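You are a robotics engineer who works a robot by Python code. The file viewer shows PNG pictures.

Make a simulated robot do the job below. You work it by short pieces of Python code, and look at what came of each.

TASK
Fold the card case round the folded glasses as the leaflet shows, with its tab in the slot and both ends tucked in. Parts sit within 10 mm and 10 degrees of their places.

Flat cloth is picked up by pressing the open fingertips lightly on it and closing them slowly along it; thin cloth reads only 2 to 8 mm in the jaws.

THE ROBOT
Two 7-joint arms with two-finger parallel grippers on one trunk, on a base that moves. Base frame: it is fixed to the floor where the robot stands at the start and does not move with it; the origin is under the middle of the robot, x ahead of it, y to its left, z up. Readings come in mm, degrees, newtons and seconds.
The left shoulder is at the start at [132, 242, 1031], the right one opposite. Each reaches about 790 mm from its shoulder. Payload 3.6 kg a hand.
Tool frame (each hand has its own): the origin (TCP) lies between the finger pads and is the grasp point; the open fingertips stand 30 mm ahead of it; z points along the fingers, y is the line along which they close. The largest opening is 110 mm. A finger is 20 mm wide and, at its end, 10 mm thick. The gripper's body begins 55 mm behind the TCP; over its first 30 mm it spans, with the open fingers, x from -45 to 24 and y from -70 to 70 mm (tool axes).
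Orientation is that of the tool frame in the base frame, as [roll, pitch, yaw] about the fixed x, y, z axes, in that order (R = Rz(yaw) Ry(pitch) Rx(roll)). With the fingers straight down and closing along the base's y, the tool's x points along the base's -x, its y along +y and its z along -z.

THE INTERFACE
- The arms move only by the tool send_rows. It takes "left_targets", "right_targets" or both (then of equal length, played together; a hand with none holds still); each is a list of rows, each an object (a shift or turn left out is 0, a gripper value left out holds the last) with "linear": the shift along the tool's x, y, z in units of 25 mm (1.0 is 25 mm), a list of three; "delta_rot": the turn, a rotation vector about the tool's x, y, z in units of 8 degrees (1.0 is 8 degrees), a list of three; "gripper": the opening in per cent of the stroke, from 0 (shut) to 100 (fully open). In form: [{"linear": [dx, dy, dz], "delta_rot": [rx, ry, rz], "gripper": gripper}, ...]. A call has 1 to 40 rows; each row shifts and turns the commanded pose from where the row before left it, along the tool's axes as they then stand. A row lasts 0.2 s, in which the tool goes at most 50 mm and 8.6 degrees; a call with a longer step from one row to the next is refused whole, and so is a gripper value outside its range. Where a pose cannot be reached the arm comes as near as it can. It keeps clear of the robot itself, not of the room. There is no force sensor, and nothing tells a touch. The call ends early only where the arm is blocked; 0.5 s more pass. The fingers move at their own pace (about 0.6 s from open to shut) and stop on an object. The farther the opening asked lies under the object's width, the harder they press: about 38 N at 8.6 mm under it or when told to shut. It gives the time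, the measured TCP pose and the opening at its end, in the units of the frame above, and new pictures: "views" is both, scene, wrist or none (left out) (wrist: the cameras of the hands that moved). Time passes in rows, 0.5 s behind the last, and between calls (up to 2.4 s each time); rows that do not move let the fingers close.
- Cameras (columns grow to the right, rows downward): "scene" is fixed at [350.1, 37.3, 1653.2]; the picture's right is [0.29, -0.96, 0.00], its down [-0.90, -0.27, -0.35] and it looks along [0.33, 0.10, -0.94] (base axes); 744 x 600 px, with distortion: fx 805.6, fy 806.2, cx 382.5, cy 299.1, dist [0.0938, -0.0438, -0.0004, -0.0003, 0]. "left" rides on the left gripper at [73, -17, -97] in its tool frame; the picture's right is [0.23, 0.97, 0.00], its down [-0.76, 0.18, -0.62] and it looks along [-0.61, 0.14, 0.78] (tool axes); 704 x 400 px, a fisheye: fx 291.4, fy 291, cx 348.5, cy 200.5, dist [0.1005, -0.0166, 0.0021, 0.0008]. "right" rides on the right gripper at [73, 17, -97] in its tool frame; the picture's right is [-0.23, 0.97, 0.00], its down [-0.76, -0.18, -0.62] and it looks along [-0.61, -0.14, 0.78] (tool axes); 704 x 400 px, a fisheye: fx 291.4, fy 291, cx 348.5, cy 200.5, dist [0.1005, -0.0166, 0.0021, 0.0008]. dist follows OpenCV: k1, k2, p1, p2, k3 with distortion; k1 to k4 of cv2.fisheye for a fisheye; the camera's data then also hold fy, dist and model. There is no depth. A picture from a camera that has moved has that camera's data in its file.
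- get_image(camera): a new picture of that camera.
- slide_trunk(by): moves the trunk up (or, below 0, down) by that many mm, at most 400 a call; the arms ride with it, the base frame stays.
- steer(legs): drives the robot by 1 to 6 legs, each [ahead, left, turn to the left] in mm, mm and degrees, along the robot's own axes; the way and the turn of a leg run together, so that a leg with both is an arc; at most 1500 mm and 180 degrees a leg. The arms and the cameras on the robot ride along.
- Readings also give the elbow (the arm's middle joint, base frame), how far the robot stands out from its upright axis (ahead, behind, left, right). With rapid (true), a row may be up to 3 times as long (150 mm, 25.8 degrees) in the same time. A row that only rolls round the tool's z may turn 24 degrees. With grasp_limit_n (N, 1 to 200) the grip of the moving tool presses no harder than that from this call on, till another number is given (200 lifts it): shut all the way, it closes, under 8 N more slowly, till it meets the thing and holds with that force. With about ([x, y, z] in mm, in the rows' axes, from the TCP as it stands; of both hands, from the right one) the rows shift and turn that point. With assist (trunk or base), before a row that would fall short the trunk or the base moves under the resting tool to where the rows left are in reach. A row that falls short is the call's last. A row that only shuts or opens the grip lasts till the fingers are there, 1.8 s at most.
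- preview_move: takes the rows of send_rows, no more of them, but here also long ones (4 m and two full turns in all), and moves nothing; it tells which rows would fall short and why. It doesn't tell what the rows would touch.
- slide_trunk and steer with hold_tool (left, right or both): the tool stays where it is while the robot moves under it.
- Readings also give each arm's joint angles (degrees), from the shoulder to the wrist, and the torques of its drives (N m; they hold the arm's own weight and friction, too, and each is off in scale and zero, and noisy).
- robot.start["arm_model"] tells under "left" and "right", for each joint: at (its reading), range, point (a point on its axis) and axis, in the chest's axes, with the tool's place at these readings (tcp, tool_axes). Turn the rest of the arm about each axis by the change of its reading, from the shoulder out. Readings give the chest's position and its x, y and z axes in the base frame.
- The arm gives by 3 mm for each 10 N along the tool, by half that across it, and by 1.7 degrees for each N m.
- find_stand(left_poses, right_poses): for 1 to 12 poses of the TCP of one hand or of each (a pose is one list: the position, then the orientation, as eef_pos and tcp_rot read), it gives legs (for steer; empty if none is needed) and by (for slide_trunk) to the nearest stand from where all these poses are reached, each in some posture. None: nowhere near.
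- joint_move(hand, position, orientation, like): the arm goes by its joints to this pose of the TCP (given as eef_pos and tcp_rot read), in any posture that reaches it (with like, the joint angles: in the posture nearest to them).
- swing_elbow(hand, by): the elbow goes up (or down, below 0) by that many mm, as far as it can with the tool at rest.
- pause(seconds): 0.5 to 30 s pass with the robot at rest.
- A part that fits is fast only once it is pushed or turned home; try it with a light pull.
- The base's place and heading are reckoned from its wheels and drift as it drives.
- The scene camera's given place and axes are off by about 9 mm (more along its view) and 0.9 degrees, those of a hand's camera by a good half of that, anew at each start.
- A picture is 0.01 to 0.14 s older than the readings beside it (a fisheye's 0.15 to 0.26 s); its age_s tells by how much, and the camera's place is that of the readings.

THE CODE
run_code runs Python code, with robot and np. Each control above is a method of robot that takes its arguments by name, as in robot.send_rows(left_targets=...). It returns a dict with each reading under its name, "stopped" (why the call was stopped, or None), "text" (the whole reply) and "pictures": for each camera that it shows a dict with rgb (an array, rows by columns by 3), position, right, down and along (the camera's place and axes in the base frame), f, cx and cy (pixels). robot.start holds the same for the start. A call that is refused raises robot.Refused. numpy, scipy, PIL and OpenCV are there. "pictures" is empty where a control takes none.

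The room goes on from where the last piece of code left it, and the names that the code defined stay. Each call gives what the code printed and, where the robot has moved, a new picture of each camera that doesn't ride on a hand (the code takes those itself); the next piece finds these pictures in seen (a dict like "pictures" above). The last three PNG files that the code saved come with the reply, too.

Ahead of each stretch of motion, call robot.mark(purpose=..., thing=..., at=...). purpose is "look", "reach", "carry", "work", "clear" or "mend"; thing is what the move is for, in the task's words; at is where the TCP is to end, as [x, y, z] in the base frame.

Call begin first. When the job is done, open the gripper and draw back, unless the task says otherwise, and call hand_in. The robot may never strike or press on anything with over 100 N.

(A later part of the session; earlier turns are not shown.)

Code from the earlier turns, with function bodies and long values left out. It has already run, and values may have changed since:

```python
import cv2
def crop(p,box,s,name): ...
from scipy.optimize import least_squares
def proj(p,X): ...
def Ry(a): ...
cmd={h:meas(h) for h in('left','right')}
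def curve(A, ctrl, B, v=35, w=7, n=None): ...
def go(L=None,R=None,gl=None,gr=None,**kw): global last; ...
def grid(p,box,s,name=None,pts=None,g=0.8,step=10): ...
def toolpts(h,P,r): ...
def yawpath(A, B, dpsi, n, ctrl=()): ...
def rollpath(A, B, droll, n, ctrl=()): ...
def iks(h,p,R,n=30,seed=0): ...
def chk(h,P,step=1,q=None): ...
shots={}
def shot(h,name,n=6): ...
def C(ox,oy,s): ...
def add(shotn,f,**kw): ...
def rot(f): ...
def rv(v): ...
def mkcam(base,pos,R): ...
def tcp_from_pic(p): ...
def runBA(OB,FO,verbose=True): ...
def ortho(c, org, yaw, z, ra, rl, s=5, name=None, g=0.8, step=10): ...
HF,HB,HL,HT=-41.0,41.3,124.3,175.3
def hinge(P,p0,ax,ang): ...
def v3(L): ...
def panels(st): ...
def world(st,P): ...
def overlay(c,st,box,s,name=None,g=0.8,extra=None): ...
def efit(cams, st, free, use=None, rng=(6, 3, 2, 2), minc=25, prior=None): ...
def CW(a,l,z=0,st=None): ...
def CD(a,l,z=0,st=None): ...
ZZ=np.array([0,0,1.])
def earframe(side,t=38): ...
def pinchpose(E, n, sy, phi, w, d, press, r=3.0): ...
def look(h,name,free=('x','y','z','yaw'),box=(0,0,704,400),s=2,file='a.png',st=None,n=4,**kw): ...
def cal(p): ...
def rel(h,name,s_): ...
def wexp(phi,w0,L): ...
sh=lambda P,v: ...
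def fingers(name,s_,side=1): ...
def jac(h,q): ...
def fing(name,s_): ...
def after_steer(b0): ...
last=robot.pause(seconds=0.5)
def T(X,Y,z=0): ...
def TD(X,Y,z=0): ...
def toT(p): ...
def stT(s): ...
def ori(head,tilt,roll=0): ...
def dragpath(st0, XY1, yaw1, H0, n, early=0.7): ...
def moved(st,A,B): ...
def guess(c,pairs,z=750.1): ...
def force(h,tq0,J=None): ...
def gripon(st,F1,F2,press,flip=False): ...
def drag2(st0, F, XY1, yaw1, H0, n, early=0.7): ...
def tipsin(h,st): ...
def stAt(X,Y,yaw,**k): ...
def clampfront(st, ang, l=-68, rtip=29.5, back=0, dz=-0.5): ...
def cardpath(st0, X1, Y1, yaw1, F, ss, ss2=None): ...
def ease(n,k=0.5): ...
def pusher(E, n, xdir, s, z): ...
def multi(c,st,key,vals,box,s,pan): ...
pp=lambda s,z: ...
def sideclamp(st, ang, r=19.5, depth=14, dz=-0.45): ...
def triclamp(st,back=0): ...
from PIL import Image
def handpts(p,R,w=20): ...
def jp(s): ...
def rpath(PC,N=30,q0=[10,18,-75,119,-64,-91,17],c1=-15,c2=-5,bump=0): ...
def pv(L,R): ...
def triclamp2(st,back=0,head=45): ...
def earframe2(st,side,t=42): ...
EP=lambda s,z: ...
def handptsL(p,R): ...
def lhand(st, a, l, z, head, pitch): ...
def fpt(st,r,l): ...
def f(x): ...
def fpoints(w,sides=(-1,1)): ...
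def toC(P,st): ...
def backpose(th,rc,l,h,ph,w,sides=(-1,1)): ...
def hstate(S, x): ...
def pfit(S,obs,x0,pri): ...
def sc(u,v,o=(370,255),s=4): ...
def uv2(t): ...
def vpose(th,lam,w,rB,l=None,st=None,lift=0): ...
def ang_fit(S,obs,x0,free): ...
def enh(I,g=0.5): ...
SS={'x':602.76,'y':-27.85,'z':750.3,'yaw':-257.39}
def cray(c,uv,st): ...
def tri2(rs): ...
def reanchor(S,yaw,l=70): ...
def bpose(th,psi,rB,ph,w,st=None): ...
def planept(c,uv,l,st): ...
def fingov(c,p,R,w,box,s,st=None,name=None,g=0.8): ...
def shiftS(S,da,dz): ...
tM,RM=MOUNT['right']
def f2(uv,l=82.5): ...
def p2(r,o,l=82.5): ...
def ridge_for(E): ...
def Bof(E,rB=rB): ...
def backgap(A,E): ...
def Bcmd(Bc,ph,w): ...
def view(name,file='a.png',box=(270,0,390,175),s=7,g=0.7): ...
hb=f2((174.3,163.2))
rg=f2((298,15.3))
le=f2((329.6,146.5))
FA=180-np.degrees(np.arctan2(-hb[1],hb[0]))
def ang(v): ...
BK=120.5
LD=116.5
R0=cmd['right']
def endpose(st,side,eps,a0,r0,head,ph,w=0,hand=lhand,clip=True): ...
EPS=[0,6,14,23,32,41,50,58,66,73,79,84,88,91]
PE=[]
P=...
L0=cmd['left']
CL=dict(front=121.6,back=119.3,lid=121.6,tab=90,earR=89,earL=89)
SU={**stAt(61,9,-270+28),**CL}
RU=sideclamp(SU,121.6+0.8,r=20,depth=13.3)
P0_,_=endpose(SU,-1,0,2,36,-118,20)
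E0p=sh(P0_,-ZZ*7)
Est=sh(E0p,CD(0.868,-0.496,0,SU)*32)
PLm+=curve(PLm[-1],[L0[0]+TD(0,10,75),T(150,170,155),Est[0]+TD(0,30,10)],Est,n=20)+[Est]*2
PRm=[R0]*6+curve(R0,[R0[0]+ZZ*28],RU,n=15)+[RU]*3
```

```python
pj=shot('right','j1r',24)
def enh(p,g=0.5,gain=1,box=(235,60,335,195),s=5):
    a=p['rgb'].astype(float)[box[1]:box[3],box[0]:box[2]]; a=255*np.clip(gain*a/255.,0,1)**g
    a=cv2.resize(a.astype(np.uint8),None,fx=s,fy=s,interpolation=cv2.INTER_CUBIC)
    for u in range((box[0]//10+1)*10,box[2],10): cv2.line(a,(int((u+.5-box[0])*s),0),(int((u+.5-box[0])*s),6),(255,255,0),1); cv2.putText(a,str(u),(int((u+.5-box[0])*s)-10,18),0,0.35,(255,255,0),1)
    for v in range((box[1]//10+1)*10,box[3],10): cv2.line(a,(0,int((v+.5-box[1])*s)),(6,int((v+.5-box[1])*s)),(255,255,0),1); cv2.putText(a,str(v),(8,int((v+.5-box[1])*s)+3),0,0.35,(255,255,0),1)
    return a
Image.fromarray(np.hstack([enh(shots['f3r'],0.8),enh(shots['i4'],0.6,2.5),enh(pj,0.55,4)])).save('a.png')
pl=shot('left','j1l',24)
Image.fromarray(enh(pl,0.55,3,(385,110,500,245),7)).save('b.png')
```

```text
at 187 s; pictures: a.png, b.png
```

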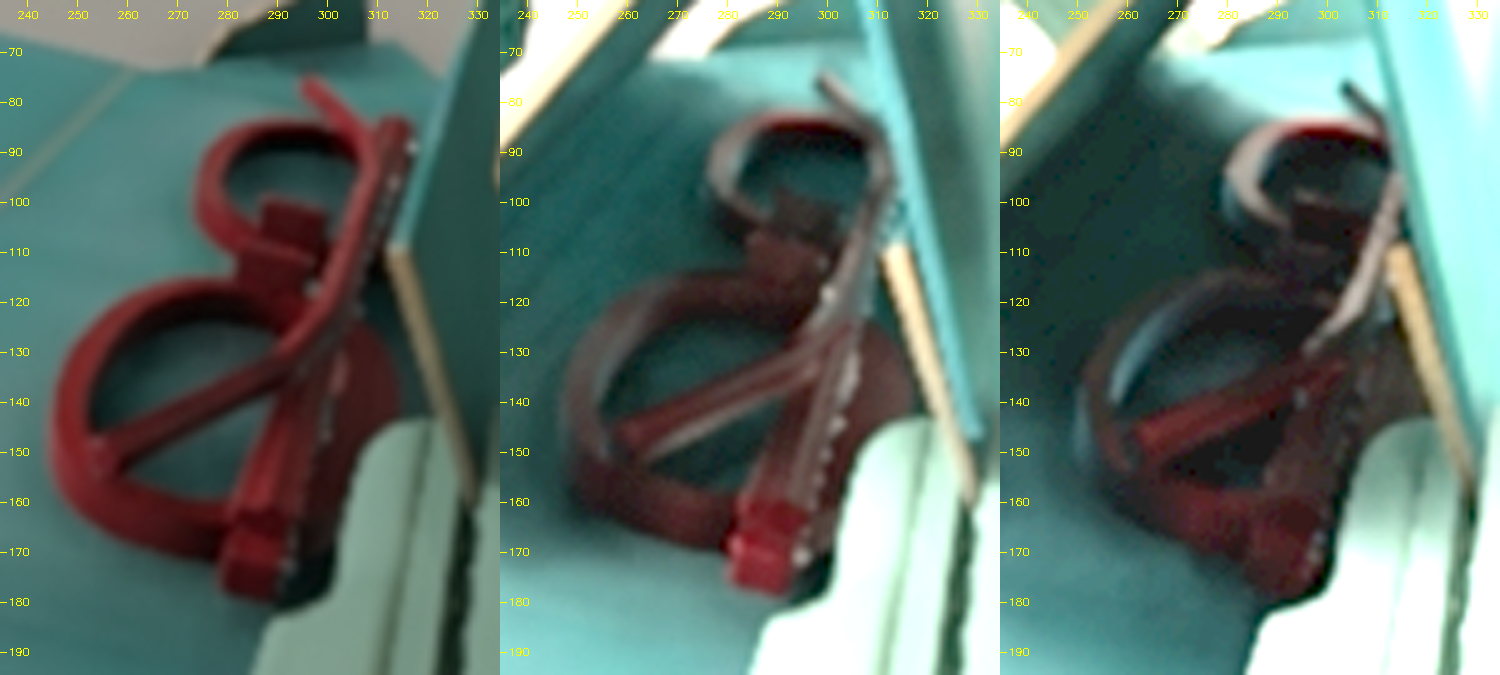

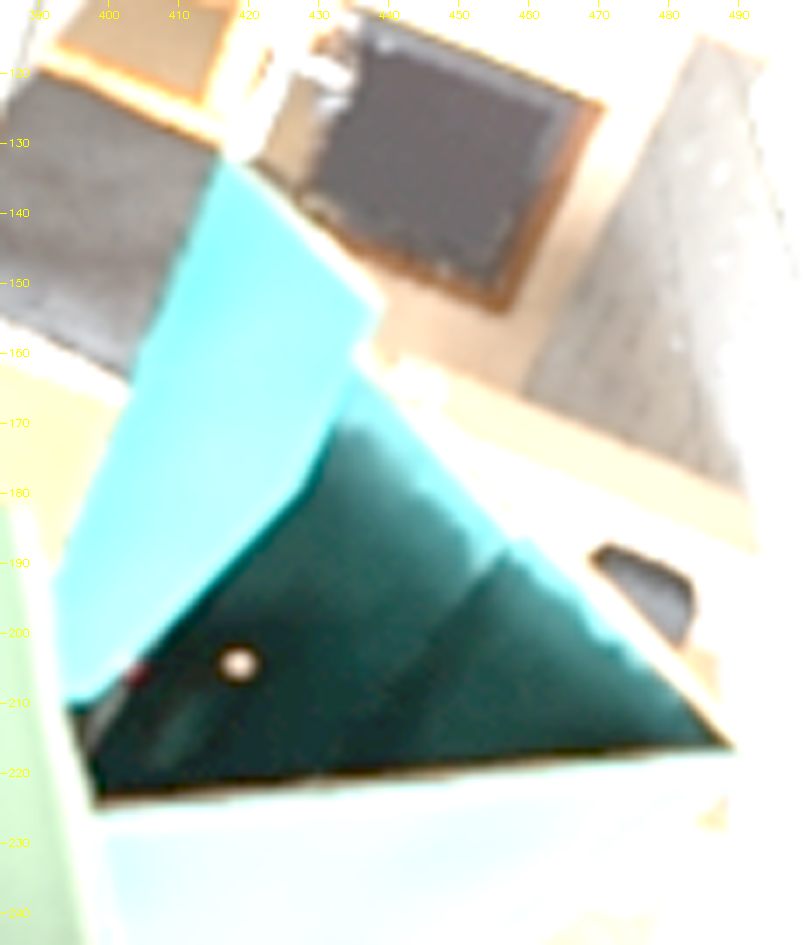

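```python
print(list(shots.keys()))
Image.fromarray(pj['rgb']).resize((1408,800),Image.BICUBIC).save('a.png')
# camera in the card frame, from the clamp geometry
def camcard(FAv):
    s={'x':0,'y':0,'z':0,'yaw':0}; p,R=sideclamp(s,FAv,r=20,depth=13.3); return mkcam(pj,p+R@tM,R@RM)
def mk(p,FAv):
    s={'x':0,'y':0,'z':0,'yaw':0}; a,R=sideclamp(s,FAv,r=20,depth=13.3); c=mkcam(p,a+R@tM,R@RM); return c
ims=[]
for p_,fa,g_,gain in ((shots['f3r'],120.4,0.8,1),(pj,121.7,0.55,4)):
    c=mk(p_,fa); c['rgb']=np.clip(p_['rgb'].astype(float)*gain,0,255).astype(np.uint8)
    ims.append(ortho(c,(0,0),0,4.0,(-45,45),(-90,90),s=6,g=g_))
Image.fromarray(np.vstack(ims)).save('b.png')
```

```text
['L0', 'R0', 'L1', 'R1', 'L2', 'S0', 'L3', 'R2', 'L4', 'L5', 'L6', 'R3', 'L7', 'R4', 'L8', 'L9', 'L10', 'L11', 'L12', 'R5', 'L13', 'L14', 'L15', 'L16', 'L17', 'L18', 'R6', 'S2', 'S3', 'L19', 'S4', 'L20', 'S5', 'L21', 'L22', 'L23', 'R7', 'S6', 'S7', 'R8', 'L24', 'L25', 'R9', 'L26', 'L27', 'L28', 'R10', 'L29', 'R11', 'L30', 'R12', 'L31', 'R13', 'L32', 'S8', 'L33', 'S9', 'L34', 'R14', 'L35', 'R15', 'L36', 'R16', 'ff2', 'ff3', 'ff4', 't1', 't1r', 'sc5', 't2r', 'sc6', 'e1', 'e2', 'e2r', 'e3r', 'e3', 'sc7', 'sc8', 'f1r', 'u1', 'f2r', 'sc9', 'sc10', 'f3r', 'g1r', 'sc11', 'g2r', 'g3r', 'g3l', 'h1r', 'h1l', 'sc12', 'h2r', 'h2l', 'h3r', 'h3l', 'i1', 'i2', 'i3', 'i4', 'j1l', 'j1r']
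at 187 s; pictures: a.png, b.png
```

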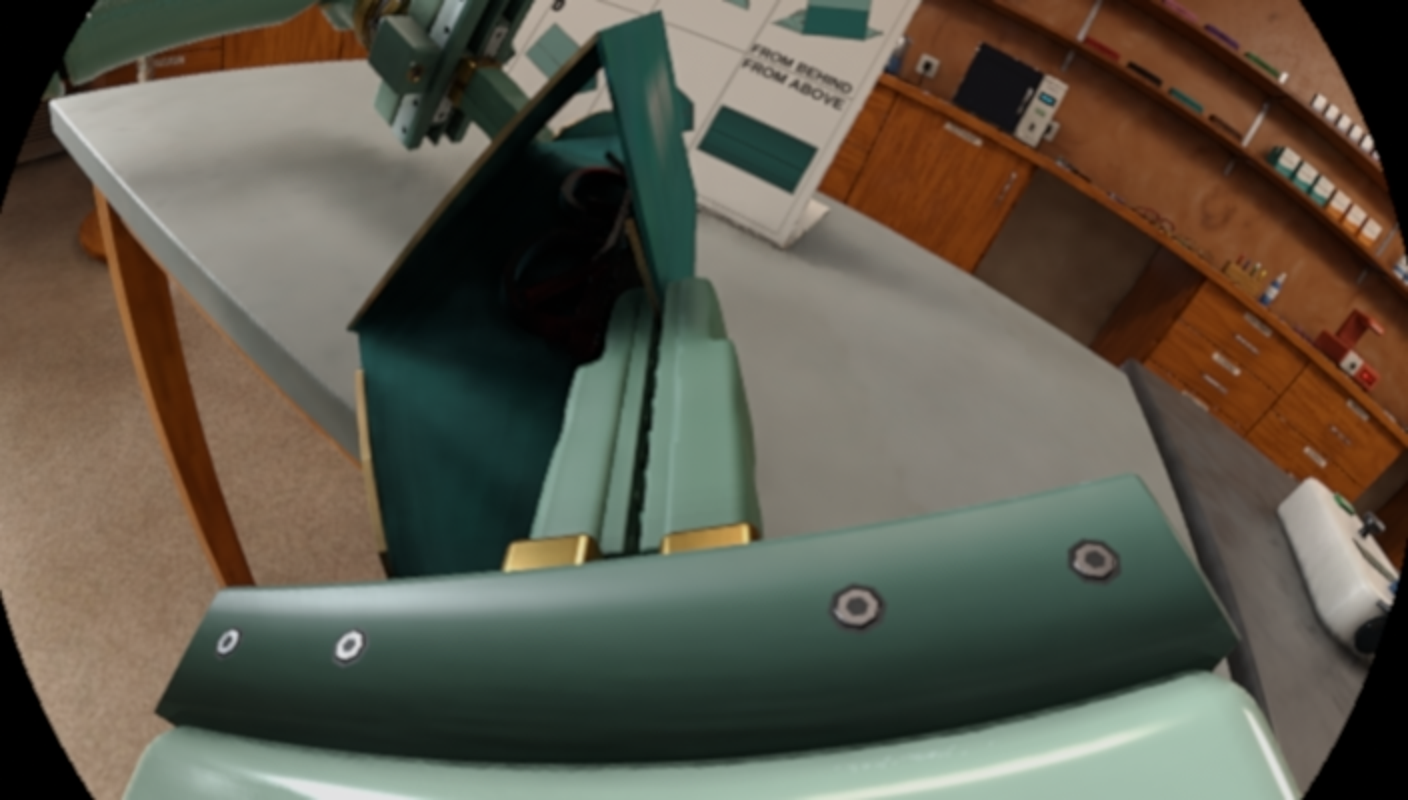

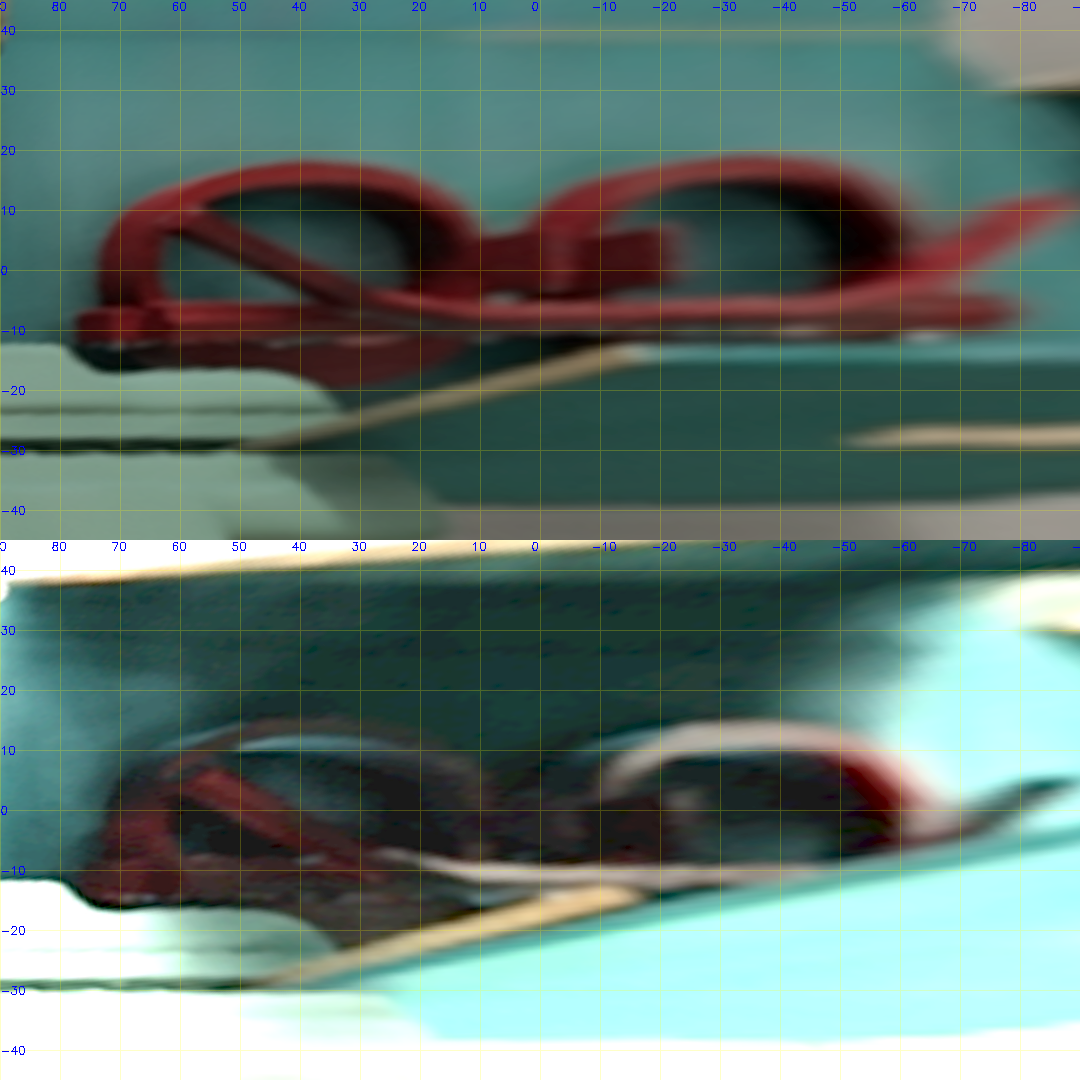

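```python
sp=shot('scene','sc13',4); cs=cal(sp); c5=cal(shots['j1l'])
Image.fromarray(np.hstack([overlay(cs,SU,(415,245,515,345),6),overlay(c5,SU,(390,120,500,220+0),6)])).save('a.png')
def f(x):
    s={**SU,'x':SU['x']+x[0],'y':SU['y']+x[1],'z':SU['z']+x[2]}; pn=panels(s)
    o=[(c5,'back',2,(489,217)),(c5,'earR',0,(415.5,130.5)),(c5,'earR',1,(438,153.5)),(c5,'earR',2,(427.5,179)),(c5,'front',2,(457,187))]
    return np.r_[np.concatenate([proj(c,world(s,pn[k][i:i+1]))[0]-u for c,k,i,u in o]),0.5*np.array(x)]
r=least_squares(f,[0,0,0.]); print(r.x,r.fun.round(1))
SF={**SU,'x':SU['x']+r.x[0],'y':SU['y']+r.x[1],'z':SU['z']+r.x[2]}; SFc=rel('left','j1l',SF); print({k:round(SFc[k]-SU[k],1) for k in 'xyz'})
```

```text
[ 0.21 -1.65  2.23] [ 1.1  1.8 -0.3  1.5 -0.3 -0.8 -1.1 -1.2  0.7 -1.2  0.1 -0.8  1.1]
{'x': np.float64(0.4), 'y': np.float64(-2.7), 'z': np.float64(1.3)}
at 187 s; pictures: a.png
```

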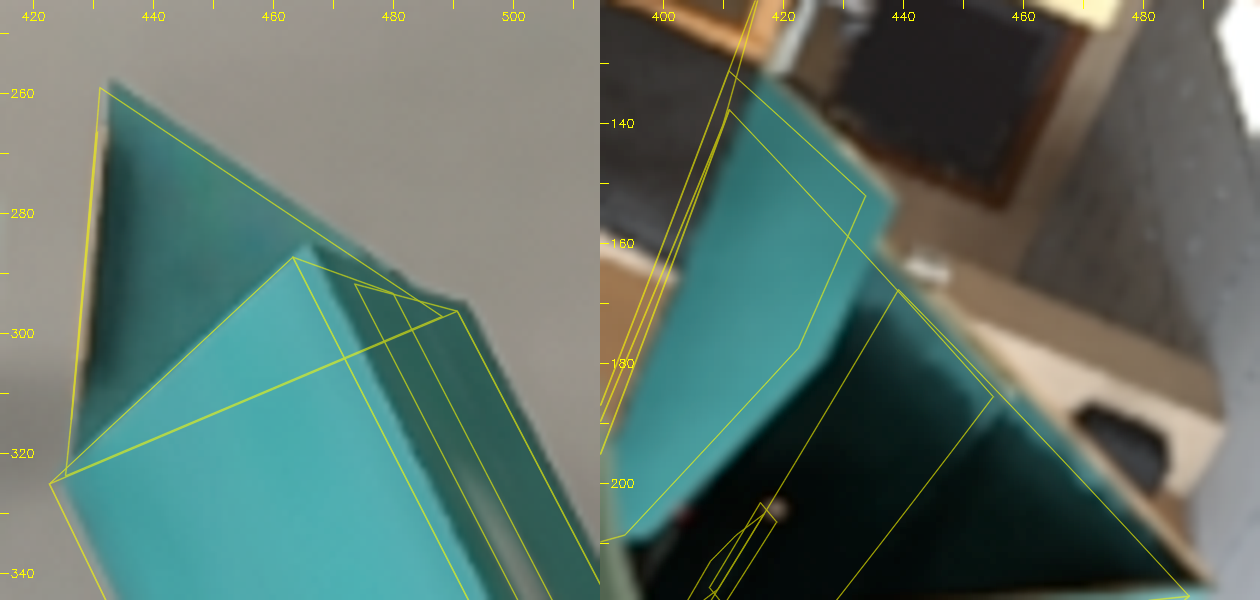

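```python
SE={**SU,'x':SU['x']+1.2,'y':SU['y']-2.0,'z':SU['z']+1.3}
def EP2(e): return endpose(SE,-1,e,np.interp(e,[0,90],[2,-3]),np.interp(e,[0,90],[36,32]),-118,20)[0]
E0p=sh(EP2(0),-ZZ*5)
P=curve(cmd['left'],[cmd['left'][0]*0.3+E0p[0]*0.7-ZZ*1],E0p,n=4)+[EP2(e) for e in (2,10,20,30,40,49,57,64)]; P+=[P[-1]]
robot.mark(purpose='work',thing='far end of the card case',at=[float(v) for v in EP2(90)[0]])
go(P,None,gl=0)
s5,c5=look('left','j2l',free=None,file='a.png',st={**SF,'endR':64},box=(280,80,480,260),s=5)
pj2=shot('right','j2r',16)
Image.fromarray(np.hstack([enh(pj,0.55,4),enh(pj2,0.55,4),enh(pj2,0.8,1,(235,0,335,135))])).save('b.png')
```

```text
left at [671.7  84.5 854.4] err [-0.8  1.1 -2.9] [0.1 0.1 0.3] w 0.0 q [66.1, 18.1, -25.9, 70.1, 127.2, -97.2, -126.2] tq [16.35, -0.19, 3.54, 5.08, 1.03, 0.76, -0.01]
t 189.6 chest [172.2, -112.9, 1038.1]
at 190 s; pictures: scene, a.png, b.png
```

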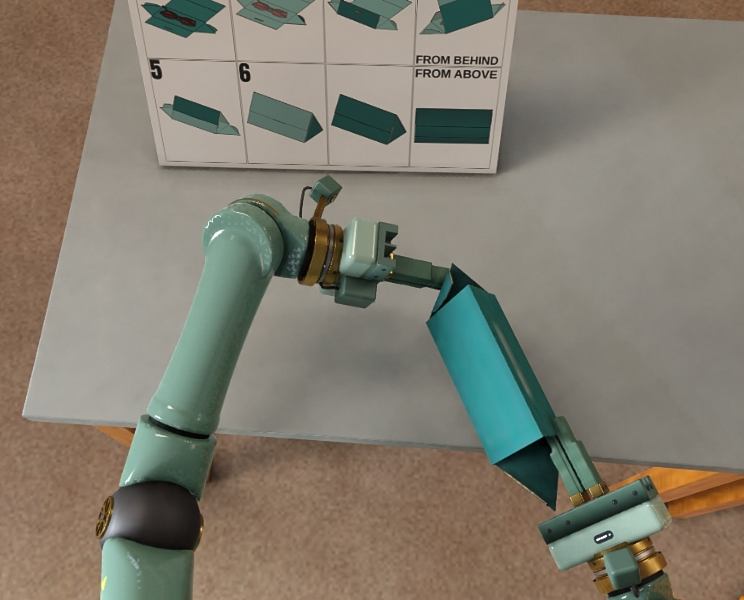

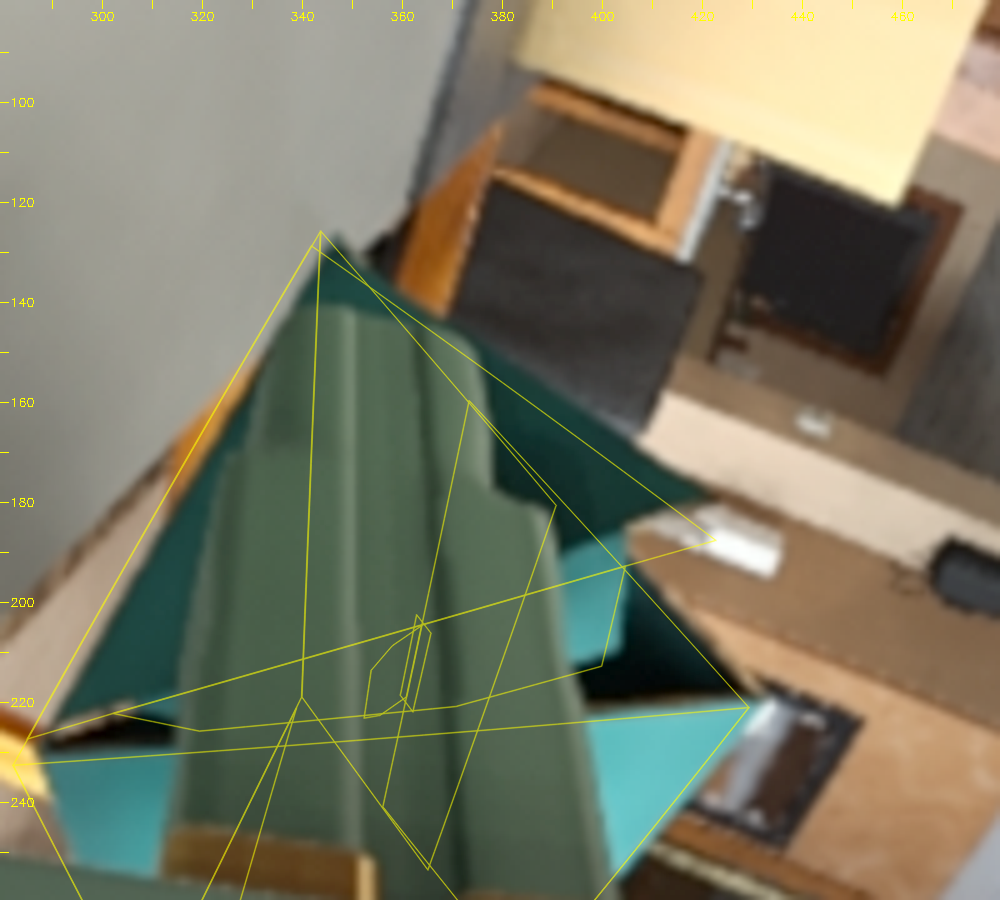

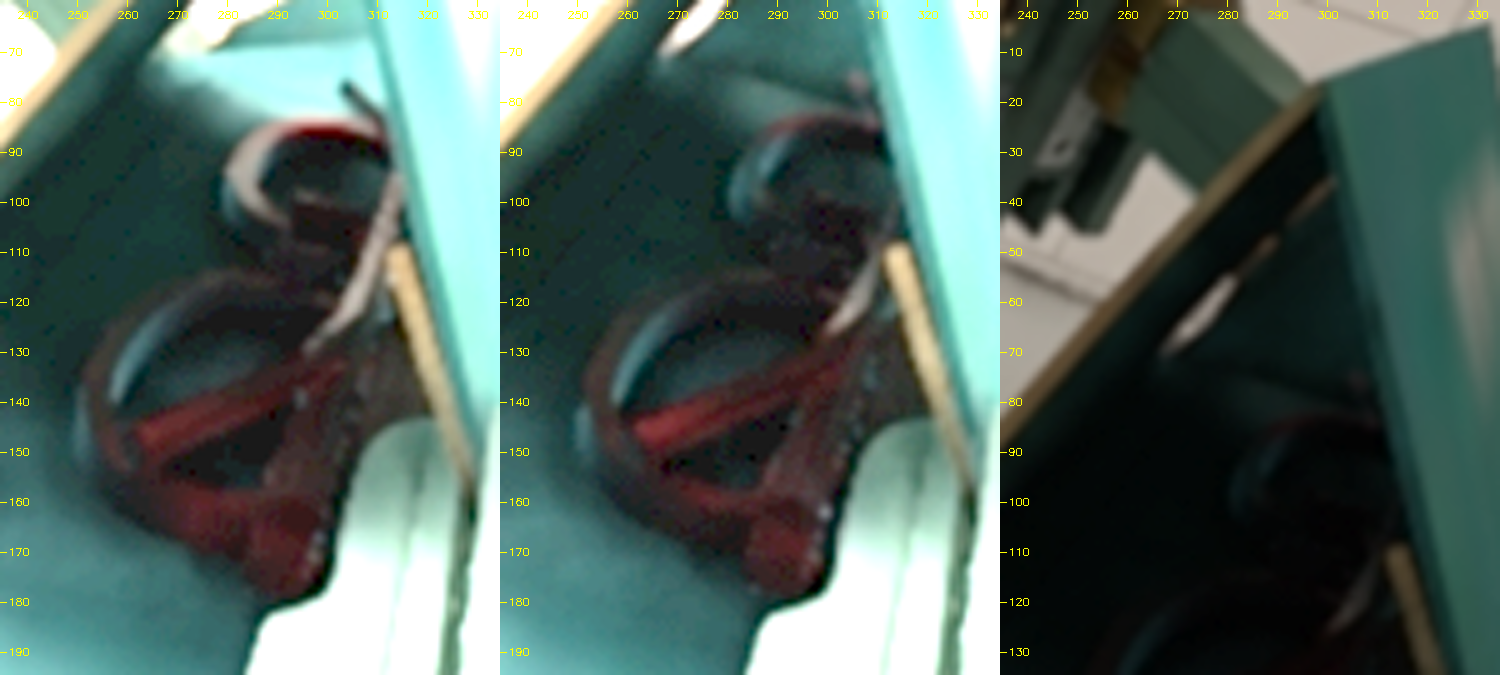

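```python
P=[sh(EP2(e),ZZ*1.5) for e in (70,76,82,87,91)]; P+=[P[-1]]
robot.mark(purpose='work',thing='far end of the card case',at=[float(v) for v in P[-1][0]])
go(P,None,gl=0)
s5,c5=look('left','j3l',free=None,file='a.png',st={**SF,'endR':90},box=(250,80,450,260),s=5)
pj3=shot('right','j3r',16)
Image.fromarray(np.hstack([enh(pj3,0.55,4),enh(pj3,0.7,2,(235,0,335,135))])).save('b.png')
sp=shot('scene','sc14',4); crop(sp,(410,255,520,345),8,'c.png')
```

```text
left at [661.6  78.1 867.4] err [0.8 6.6 0.5] [0.2 0.1 1.1] w 0.0 q [64.7, 19.3, -26.0, 76.0, 125.9, -95.1, -122.6] tq [13.18, -5.09, -0.29, 7.99, 2.27, -0.04, -0.03]
t 191.0 chest [172.2, -112.9, 1038.1]
at 191 s; pictures: scene, a.png, b.png, c.png
```

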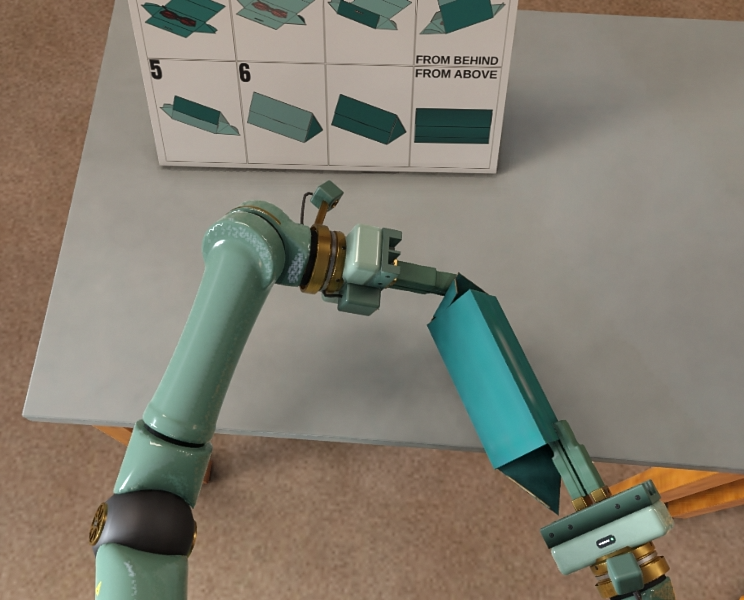

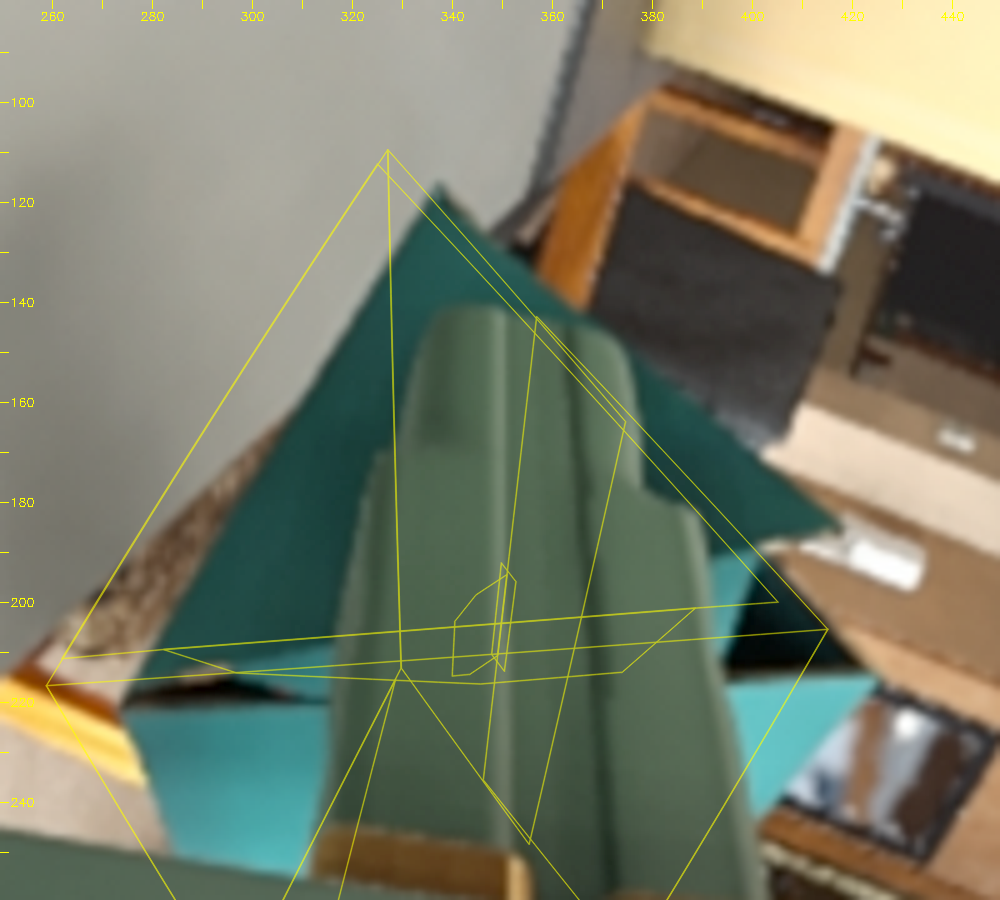

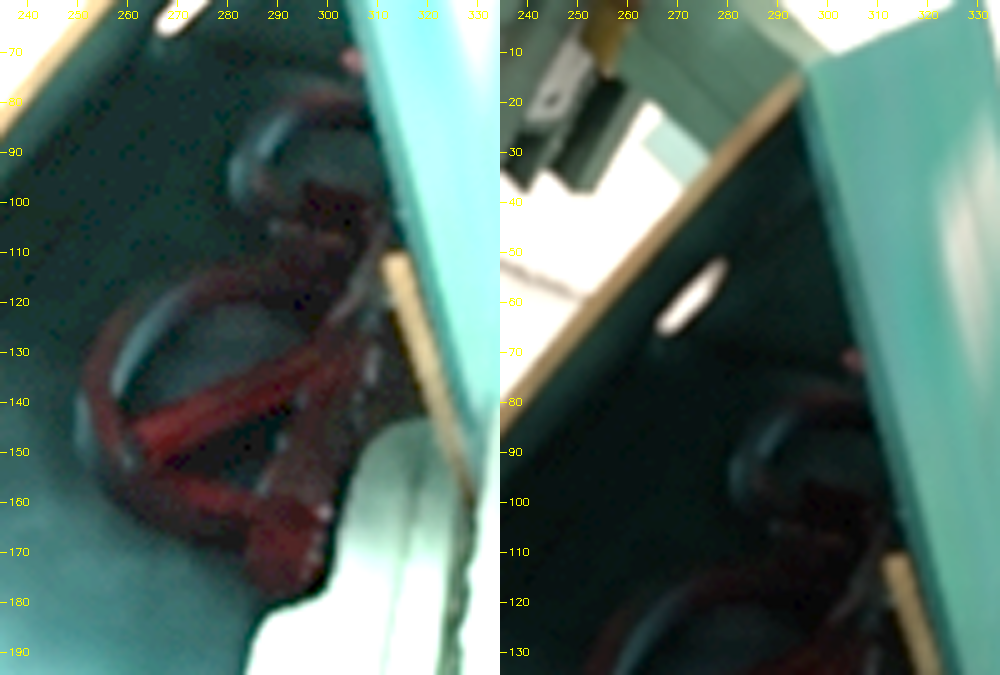

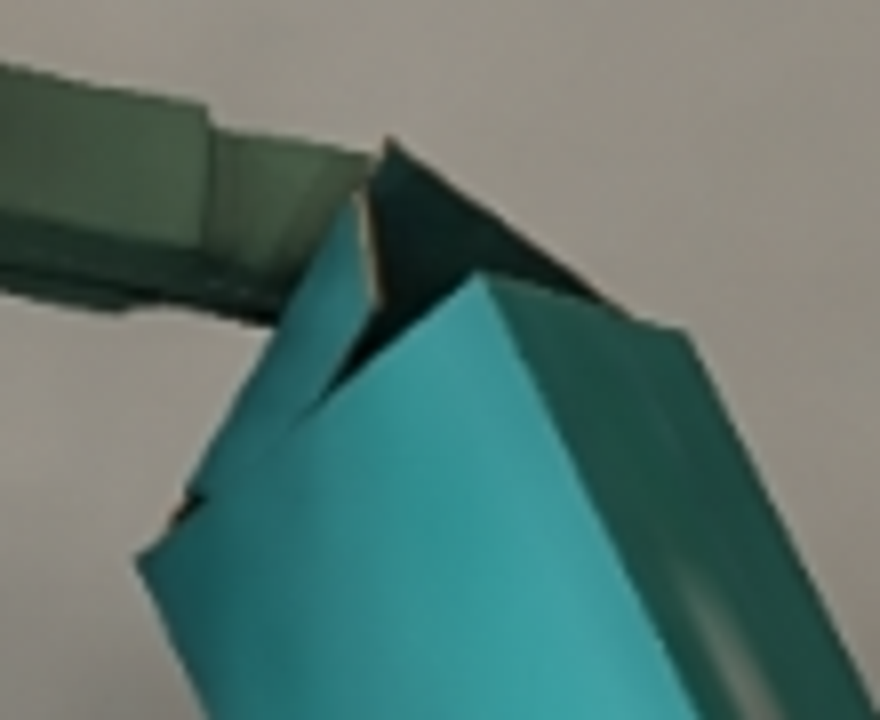

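```python
tqJ=np.array(last['left_joint torques'])
P=[sh(EP2(e),ZZ*1.5) for e in (80,70,62,58)]; P+=[P[-1]]
robot.mark(purpose='mend',thing='far end of the card case',at=[float(v) for v in P[-1][0]])
go(P,None,gl=0)
print('force at jam',-force('left',tqJ))
pl4=shot('left','j4l',12); pj4=shot('right','j4r',24); sp=shot('scene','sc15',8)
Image.fromarray(np.hstack([enh(pj4,0.55,4),enh(pj4,0.6,3,(235,0,335,135))])).save('b.png')
Image.fromarray(np.hstack([enh(sp,0.8,1,(415,250,505,335),8),enh(shots['sc14'],0.8,1,(415,250,505,335),8)])).save('c.png')
Image.fromarray(enh(pl4,0.8,1,(260,100,450,260),6)).save('a.png')
```

```text
left at [673.6  85.8 853.9] err [-0.9  0.2 -2. ] [-0.   0.1  0.3] w 0.0 q [66.5, 17.8, -25.8, 68.9, 127.5, -97.6, -126.7] tq [16.79, -0.24, 3.36, 4.91, 0.83, 0.66, 0.0]
t 192.3 chest [172.2, -112.9, 1038.1]
force at jam [ -8.75 -10.23  -0.43]
at 192 s; pictures: scene, b.png, c.png, a.png
```

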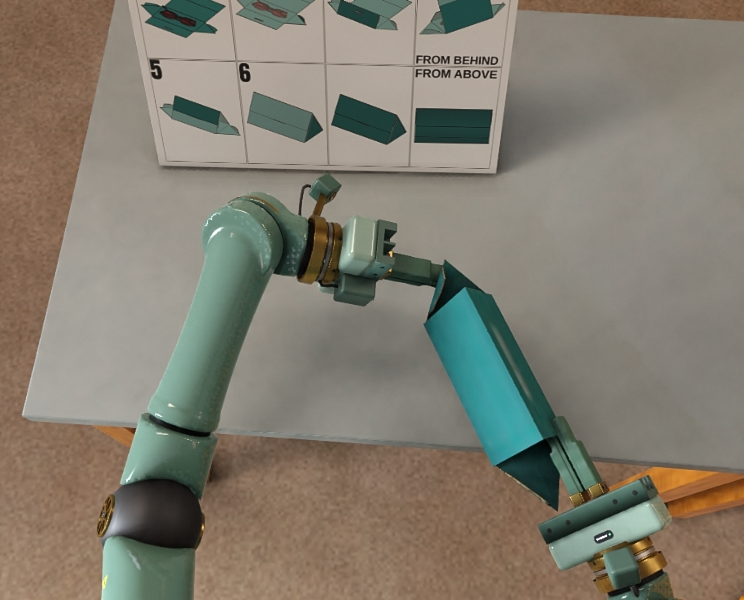

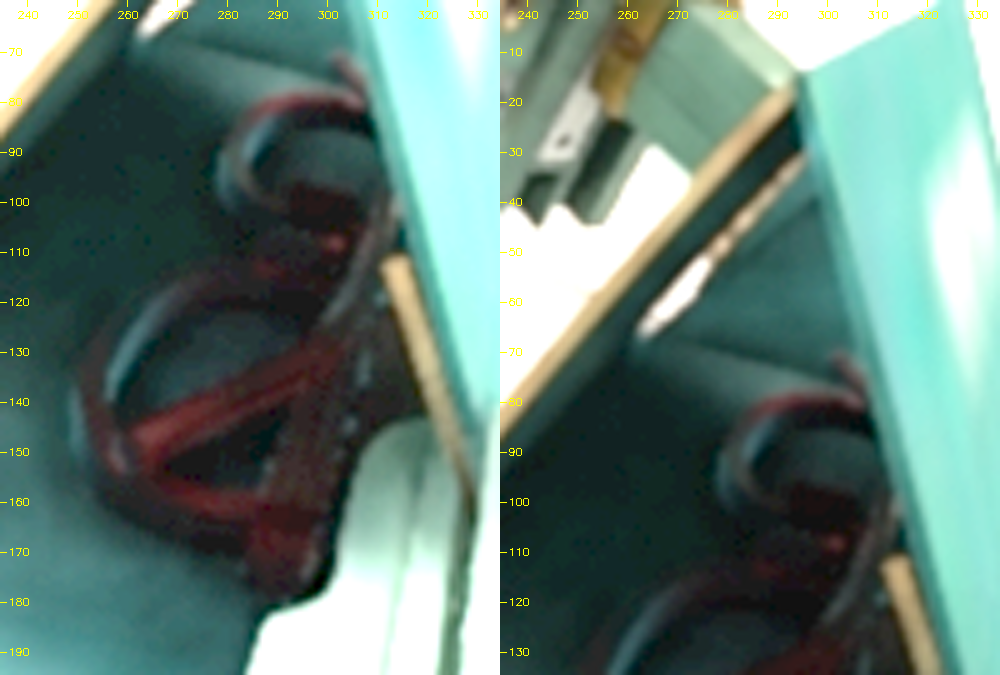

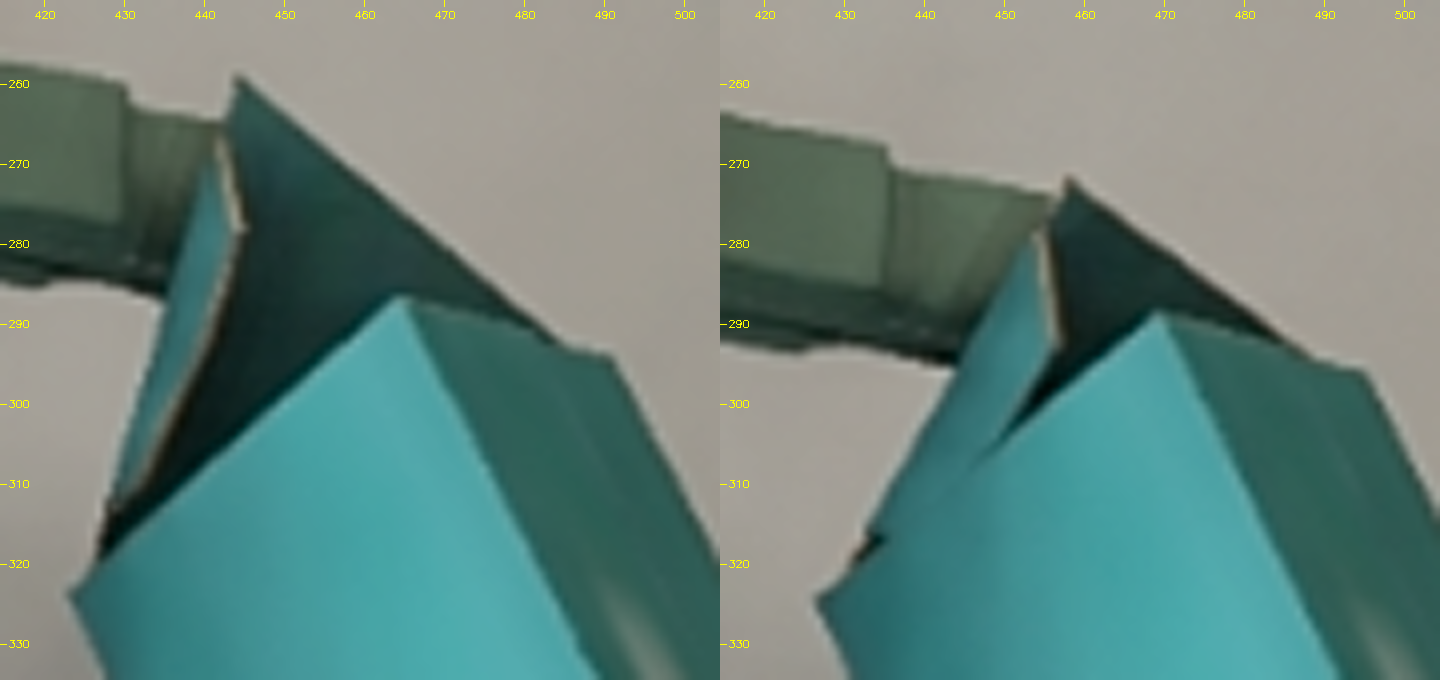

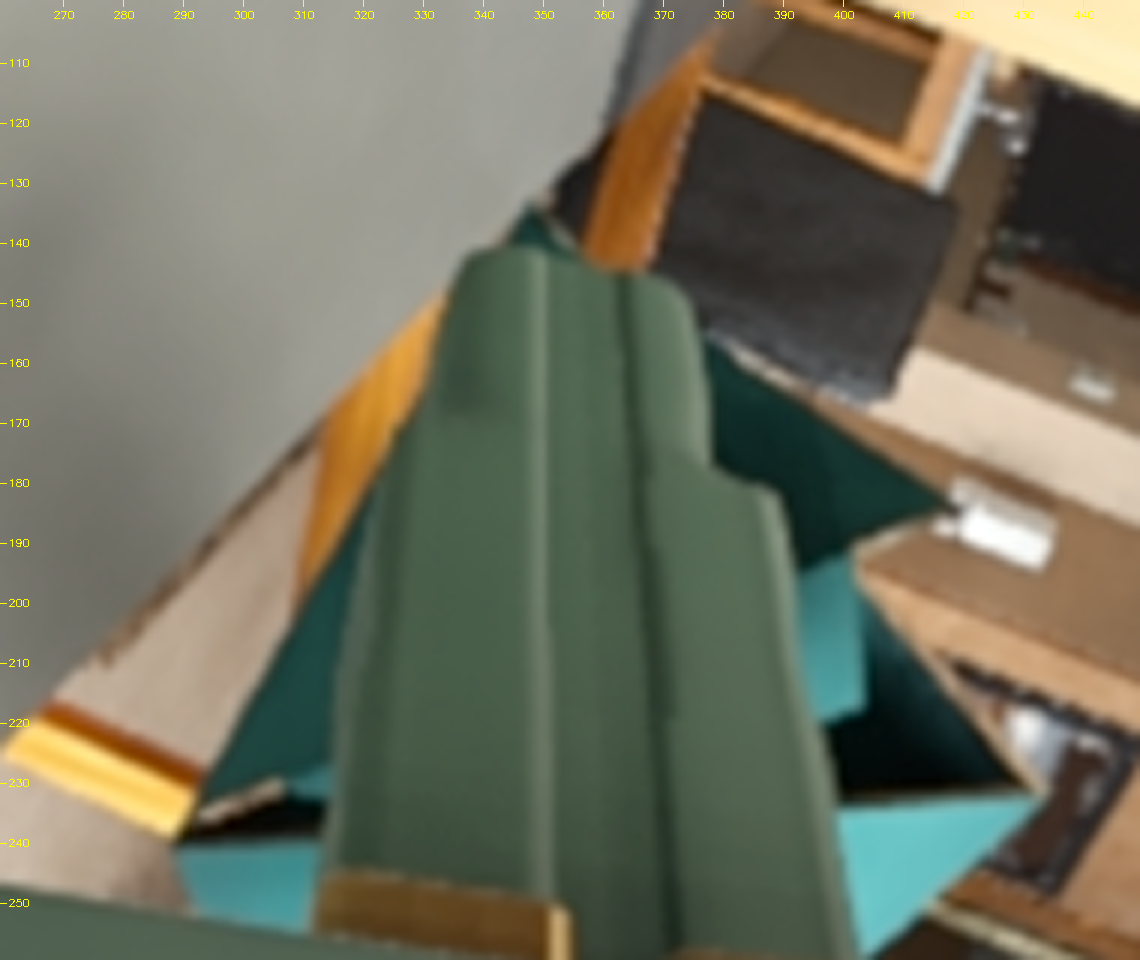

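```python
cs=cal(shots['sc15']); c5=cal(shots['j4l'])
def fitend(S,obs,x0,side='R',pri=None):
    keys=['x','y','z','yaw','pitch','roll','end'+side,'ear'+side]
    def mk_(x): return {**S,**{k:S.get(k,0)+v for k,v in zip(keys[:6],x[:6])},keys[6]:x[6],keys[7]:x[7]}
    cams=[]
    for o in obs:
        if not any(o[0] is c for c in cams): cams.append(o[0])
    def f(x):
        s=mk_(x); pn=panels(s); r=[]
        for c,k,i,u,w in obs:
            j=[n for n,cc in enumerate(cams) if cc is c][0]
            r.append((proj(c,world(s,pn[k][i:i+1]))[0]+x[8+2*j:10+2*j]-u)*w)
        return np.r_[np.concatenate(r),np.array(x[:6])*[.15,.15,.15,.4,.6,.4],x[8:]*0.4]
    r=least_squares(f,np.r_[np.zeros(6),x0,np.zeros(2*len(cams))]); print(r.x.round(1)); print(r.fun.round(1)); return mk_(r.x)
obs=[(cs,'endR',1,(444,258.6),1),(cs,'earR',0,(441.7,266),1),(cs,'earR',1,(445,278.3),1),(cs,'earR',3,(432.3,310.5),.5),(cs,'earR',4,(428.3,313),.7),(cs,'back',2,(464.3,286.3),1),(cs,'back',3,(422.6,323.7),1),(cs,'front',3,(490.5,293.8),1),
     (c5,'endR',1,(419,184.5),.6),(c5,'earR',0,(401,191),.6),(c5,'earR',1,(403.3,217),.6),(c5,'earR',4,(306,230),.5),(c5,'back',3,(288.5,240),.6),(c5,'back',2,(433.5,231.5),.6),(c5,'front',3,(348.5,133),.4)]
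S4=fitend(SF,obs,[50,85])
Image.fromarray(np.hstack([overlay(cs,S4,(415,250,505,335),7),overlay(c5,S4,(280,120,440,256),595/136)[:595]])).save('a.png')
# earlier flat pictures of both ears
c_=cal(shots['sc10']); 
Image.fromarray(np.hstack([multi(c_,{**SS},'earR',[70,80,90,100],(465,265,515,325),12,'earR'),multi(c_,{**SS},'earL',[70,80,90,100],(455,465,505,525),12,'earL')])).save('b.png')
```

```text
[-0.8 -0.4  2.3  1.   0.5 -1.1 51.6 82.5 -0.7 -1.9  0.7  0.2]
[ 0.2 -0.1  0.2  0.4 -0.4 -0.2 -0.3  0.4  0.   0.4 -0.6  0.   0.4  0.1  0.4 -0.4  0.5 -0.4  0.4  0.1  0.1 -0.6 -0.1  0.1 -0.3  1.  -0.8 -0.3  0.   0.  -0.1
 -0.1  0.3  0.4  0.3 -0.4 -0.3 -0.7  0.3  0.1]
at 192 s; pictures: a.png, b.png
```

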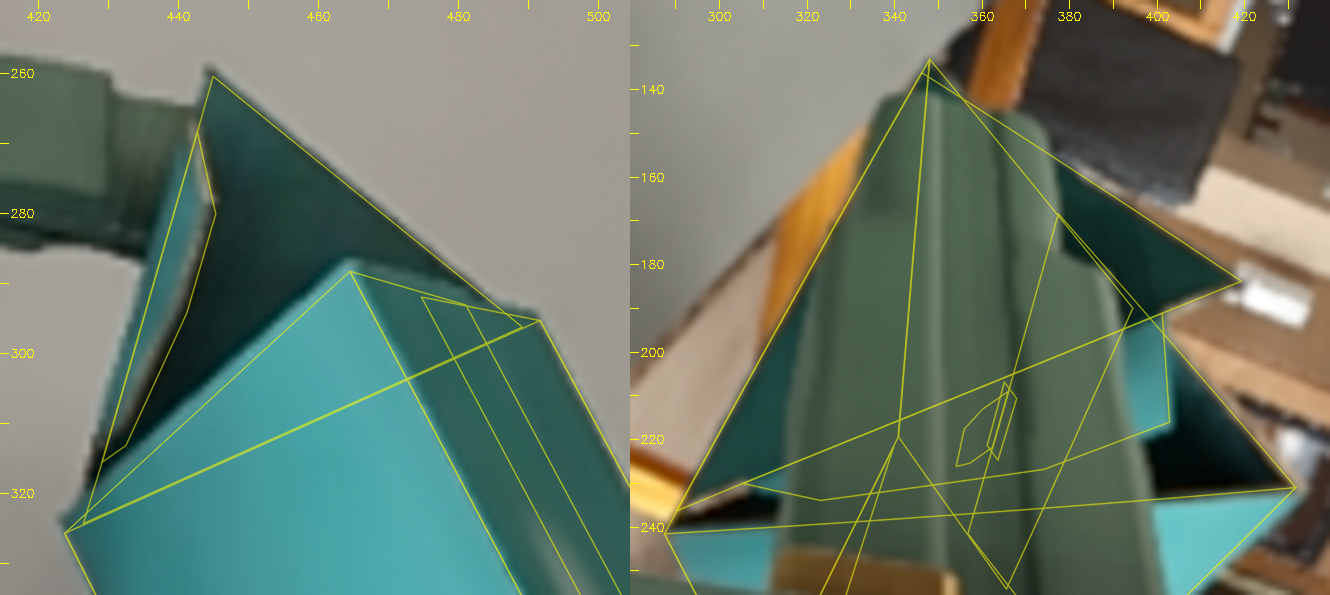

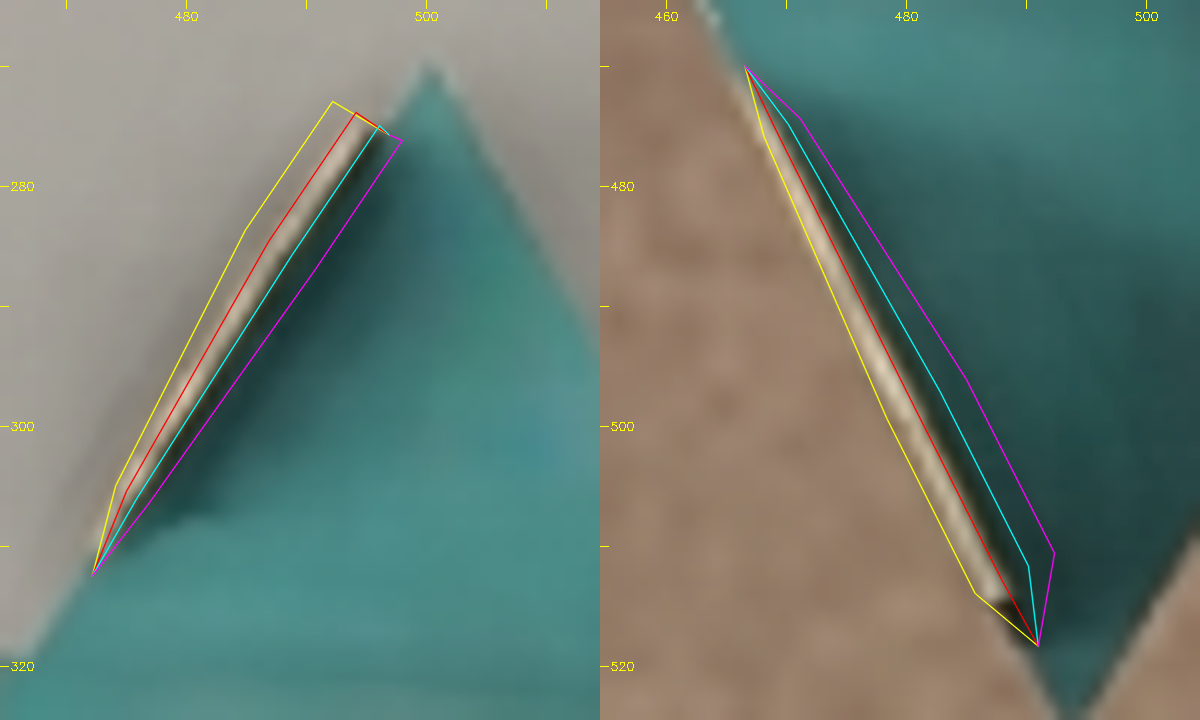

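```python
def eframe(side,eps):
    e=np.radians(eps); u=np.array([0,side*np.cos(e),np.sin(e)]); m=np.array([0,side*np.sin(e),-np.cos(e)]); ea=np.array([1.,0,0])
    return np.array([0,82.7*side,0])+32.5*ea+9.3*u, 0.868*ea+0.496*u, -0.496*ea+0.868*u, m, u
def finger_cloud(w):
    prof=[(0,z) for z in np.arange(-10,28.6,1.0)]+[(0.4,29.5),(1.2,30)]+[(y,30) for y in np.arange(2,6.1,1)]+[(7.5,29.7),(8.8,28.8),(9.7,27.5)]+[(10,z) for z in np.arange(5,26.1,1.5)]+[(y,5) for y in (12,14,17)]+[(17,z) for z in (0,-5,-10)]
    return np.array([[x,s*(w/2+y),z] for s in (-1,1) for y,z in prof for x in np.linspace(-10,10,15)])
from matplotlib.path import Path as MP
TRI=MP([(-38,0),(0,66.3),(38,0)]); EAR=MP([(0,0),(6.9,7.2),(33.9,15.4),(50.3,15.3),(56.4,0)])
def implied(side,Q,eps=None):
    # Q: finger points in the card frame -> end angle, ear angle, clearance from the back wall
    d=Q-[0,82.7*side,0]; rr=np.hypot(d[:,1],d[:,2]); an=np.degrees(np.arctan2(d[:,2],d[:,1]*side))+np.degrees(0.9/rr)
    ok=TRI.contains_points(np.c_[d[:,0],rr]); e=an[ok].max() if ok.any() else np.nan
    O,n,t,m,u=eframe(side,e if eps is None else eps); D=Q-O; tn,nn_,hh=D@t,D@n,-(D@m); rho=np.hypot(nn_,hh)
    ok=EAR.contains_points(np.c_[tn,rho])&(hh>1.5); ea=(np.degrees(np.arctan2(hh,nn_))+np.degrees(0.9/rho))[ok].max() if ok.any() else np.nan
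    ub,mb=uv2(119.3); W=Q[:,[0,2]]-[HB,0]; dn=np.maximum(np.abs(W@mb-0.45)-0.45,0); dl=np.maximum(Q[:,1]*side-82.5,0); dr=np.maximum(W@ub-83.5,0)
    return e,ea,np.sqrt(dn**2+dl**2+dr**2).min()
def vori(side,gam,e0=68):
    O,n,t,m,u=eframe(side,e0); g=np.radians(gam); z=-(n*np.cos(g)+m*np.sin(g)); return np.c_[t,np.cross(z,t),z]
def vend(side,eps,w,nA,gam=45,t0=50,e0=68,Rc=None):
    # finger A's inner edge nA inside the ear's crease, touching the triangle at eps; card frame
    Rc=vori(side,gam,e0) if Rc is None else Rc; O,n,t,m,u=eframe(side,eps); yB=Rc[:,1]*np.sign(Rc[:,1]@(n-m))
    c=O+t*t0-n*nA+m*0.9+yB*w/2; F=finger_cloud(w)@Rc.T-30*Rc[:,2]
    FA_=F[(F@yB)<0]
    for i in range(3): c=c+m*np.radians(implied(side,c+FA_)[0]-eps)*46
    return c,Rc,np.round(implied(side,c+F),1)
for e,w,nA in [(36,20,9),(44,20,9),(52,17,9),(58,16,11),(63,16,13),(68,16,13),(71,16,13),(73,16,13),(74,19.5,12),(77,23,12),(80,26.5,12),(84,30,12),(88,30,12),(92,30,12)]:
    c,Rc,im=vend(-1,e,w,nA); print(e,w,nA,c.round(1),im)
print(Rc.round(2))
```

```text
Traceback (most recent call last):
  File "code122", line 8, in <module>
    from matplotlib.path import Path as MP
ModuleNotFoundError: No module named 'matplotlib'
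at 192 s; pictures: none, as the robot has not moved
```

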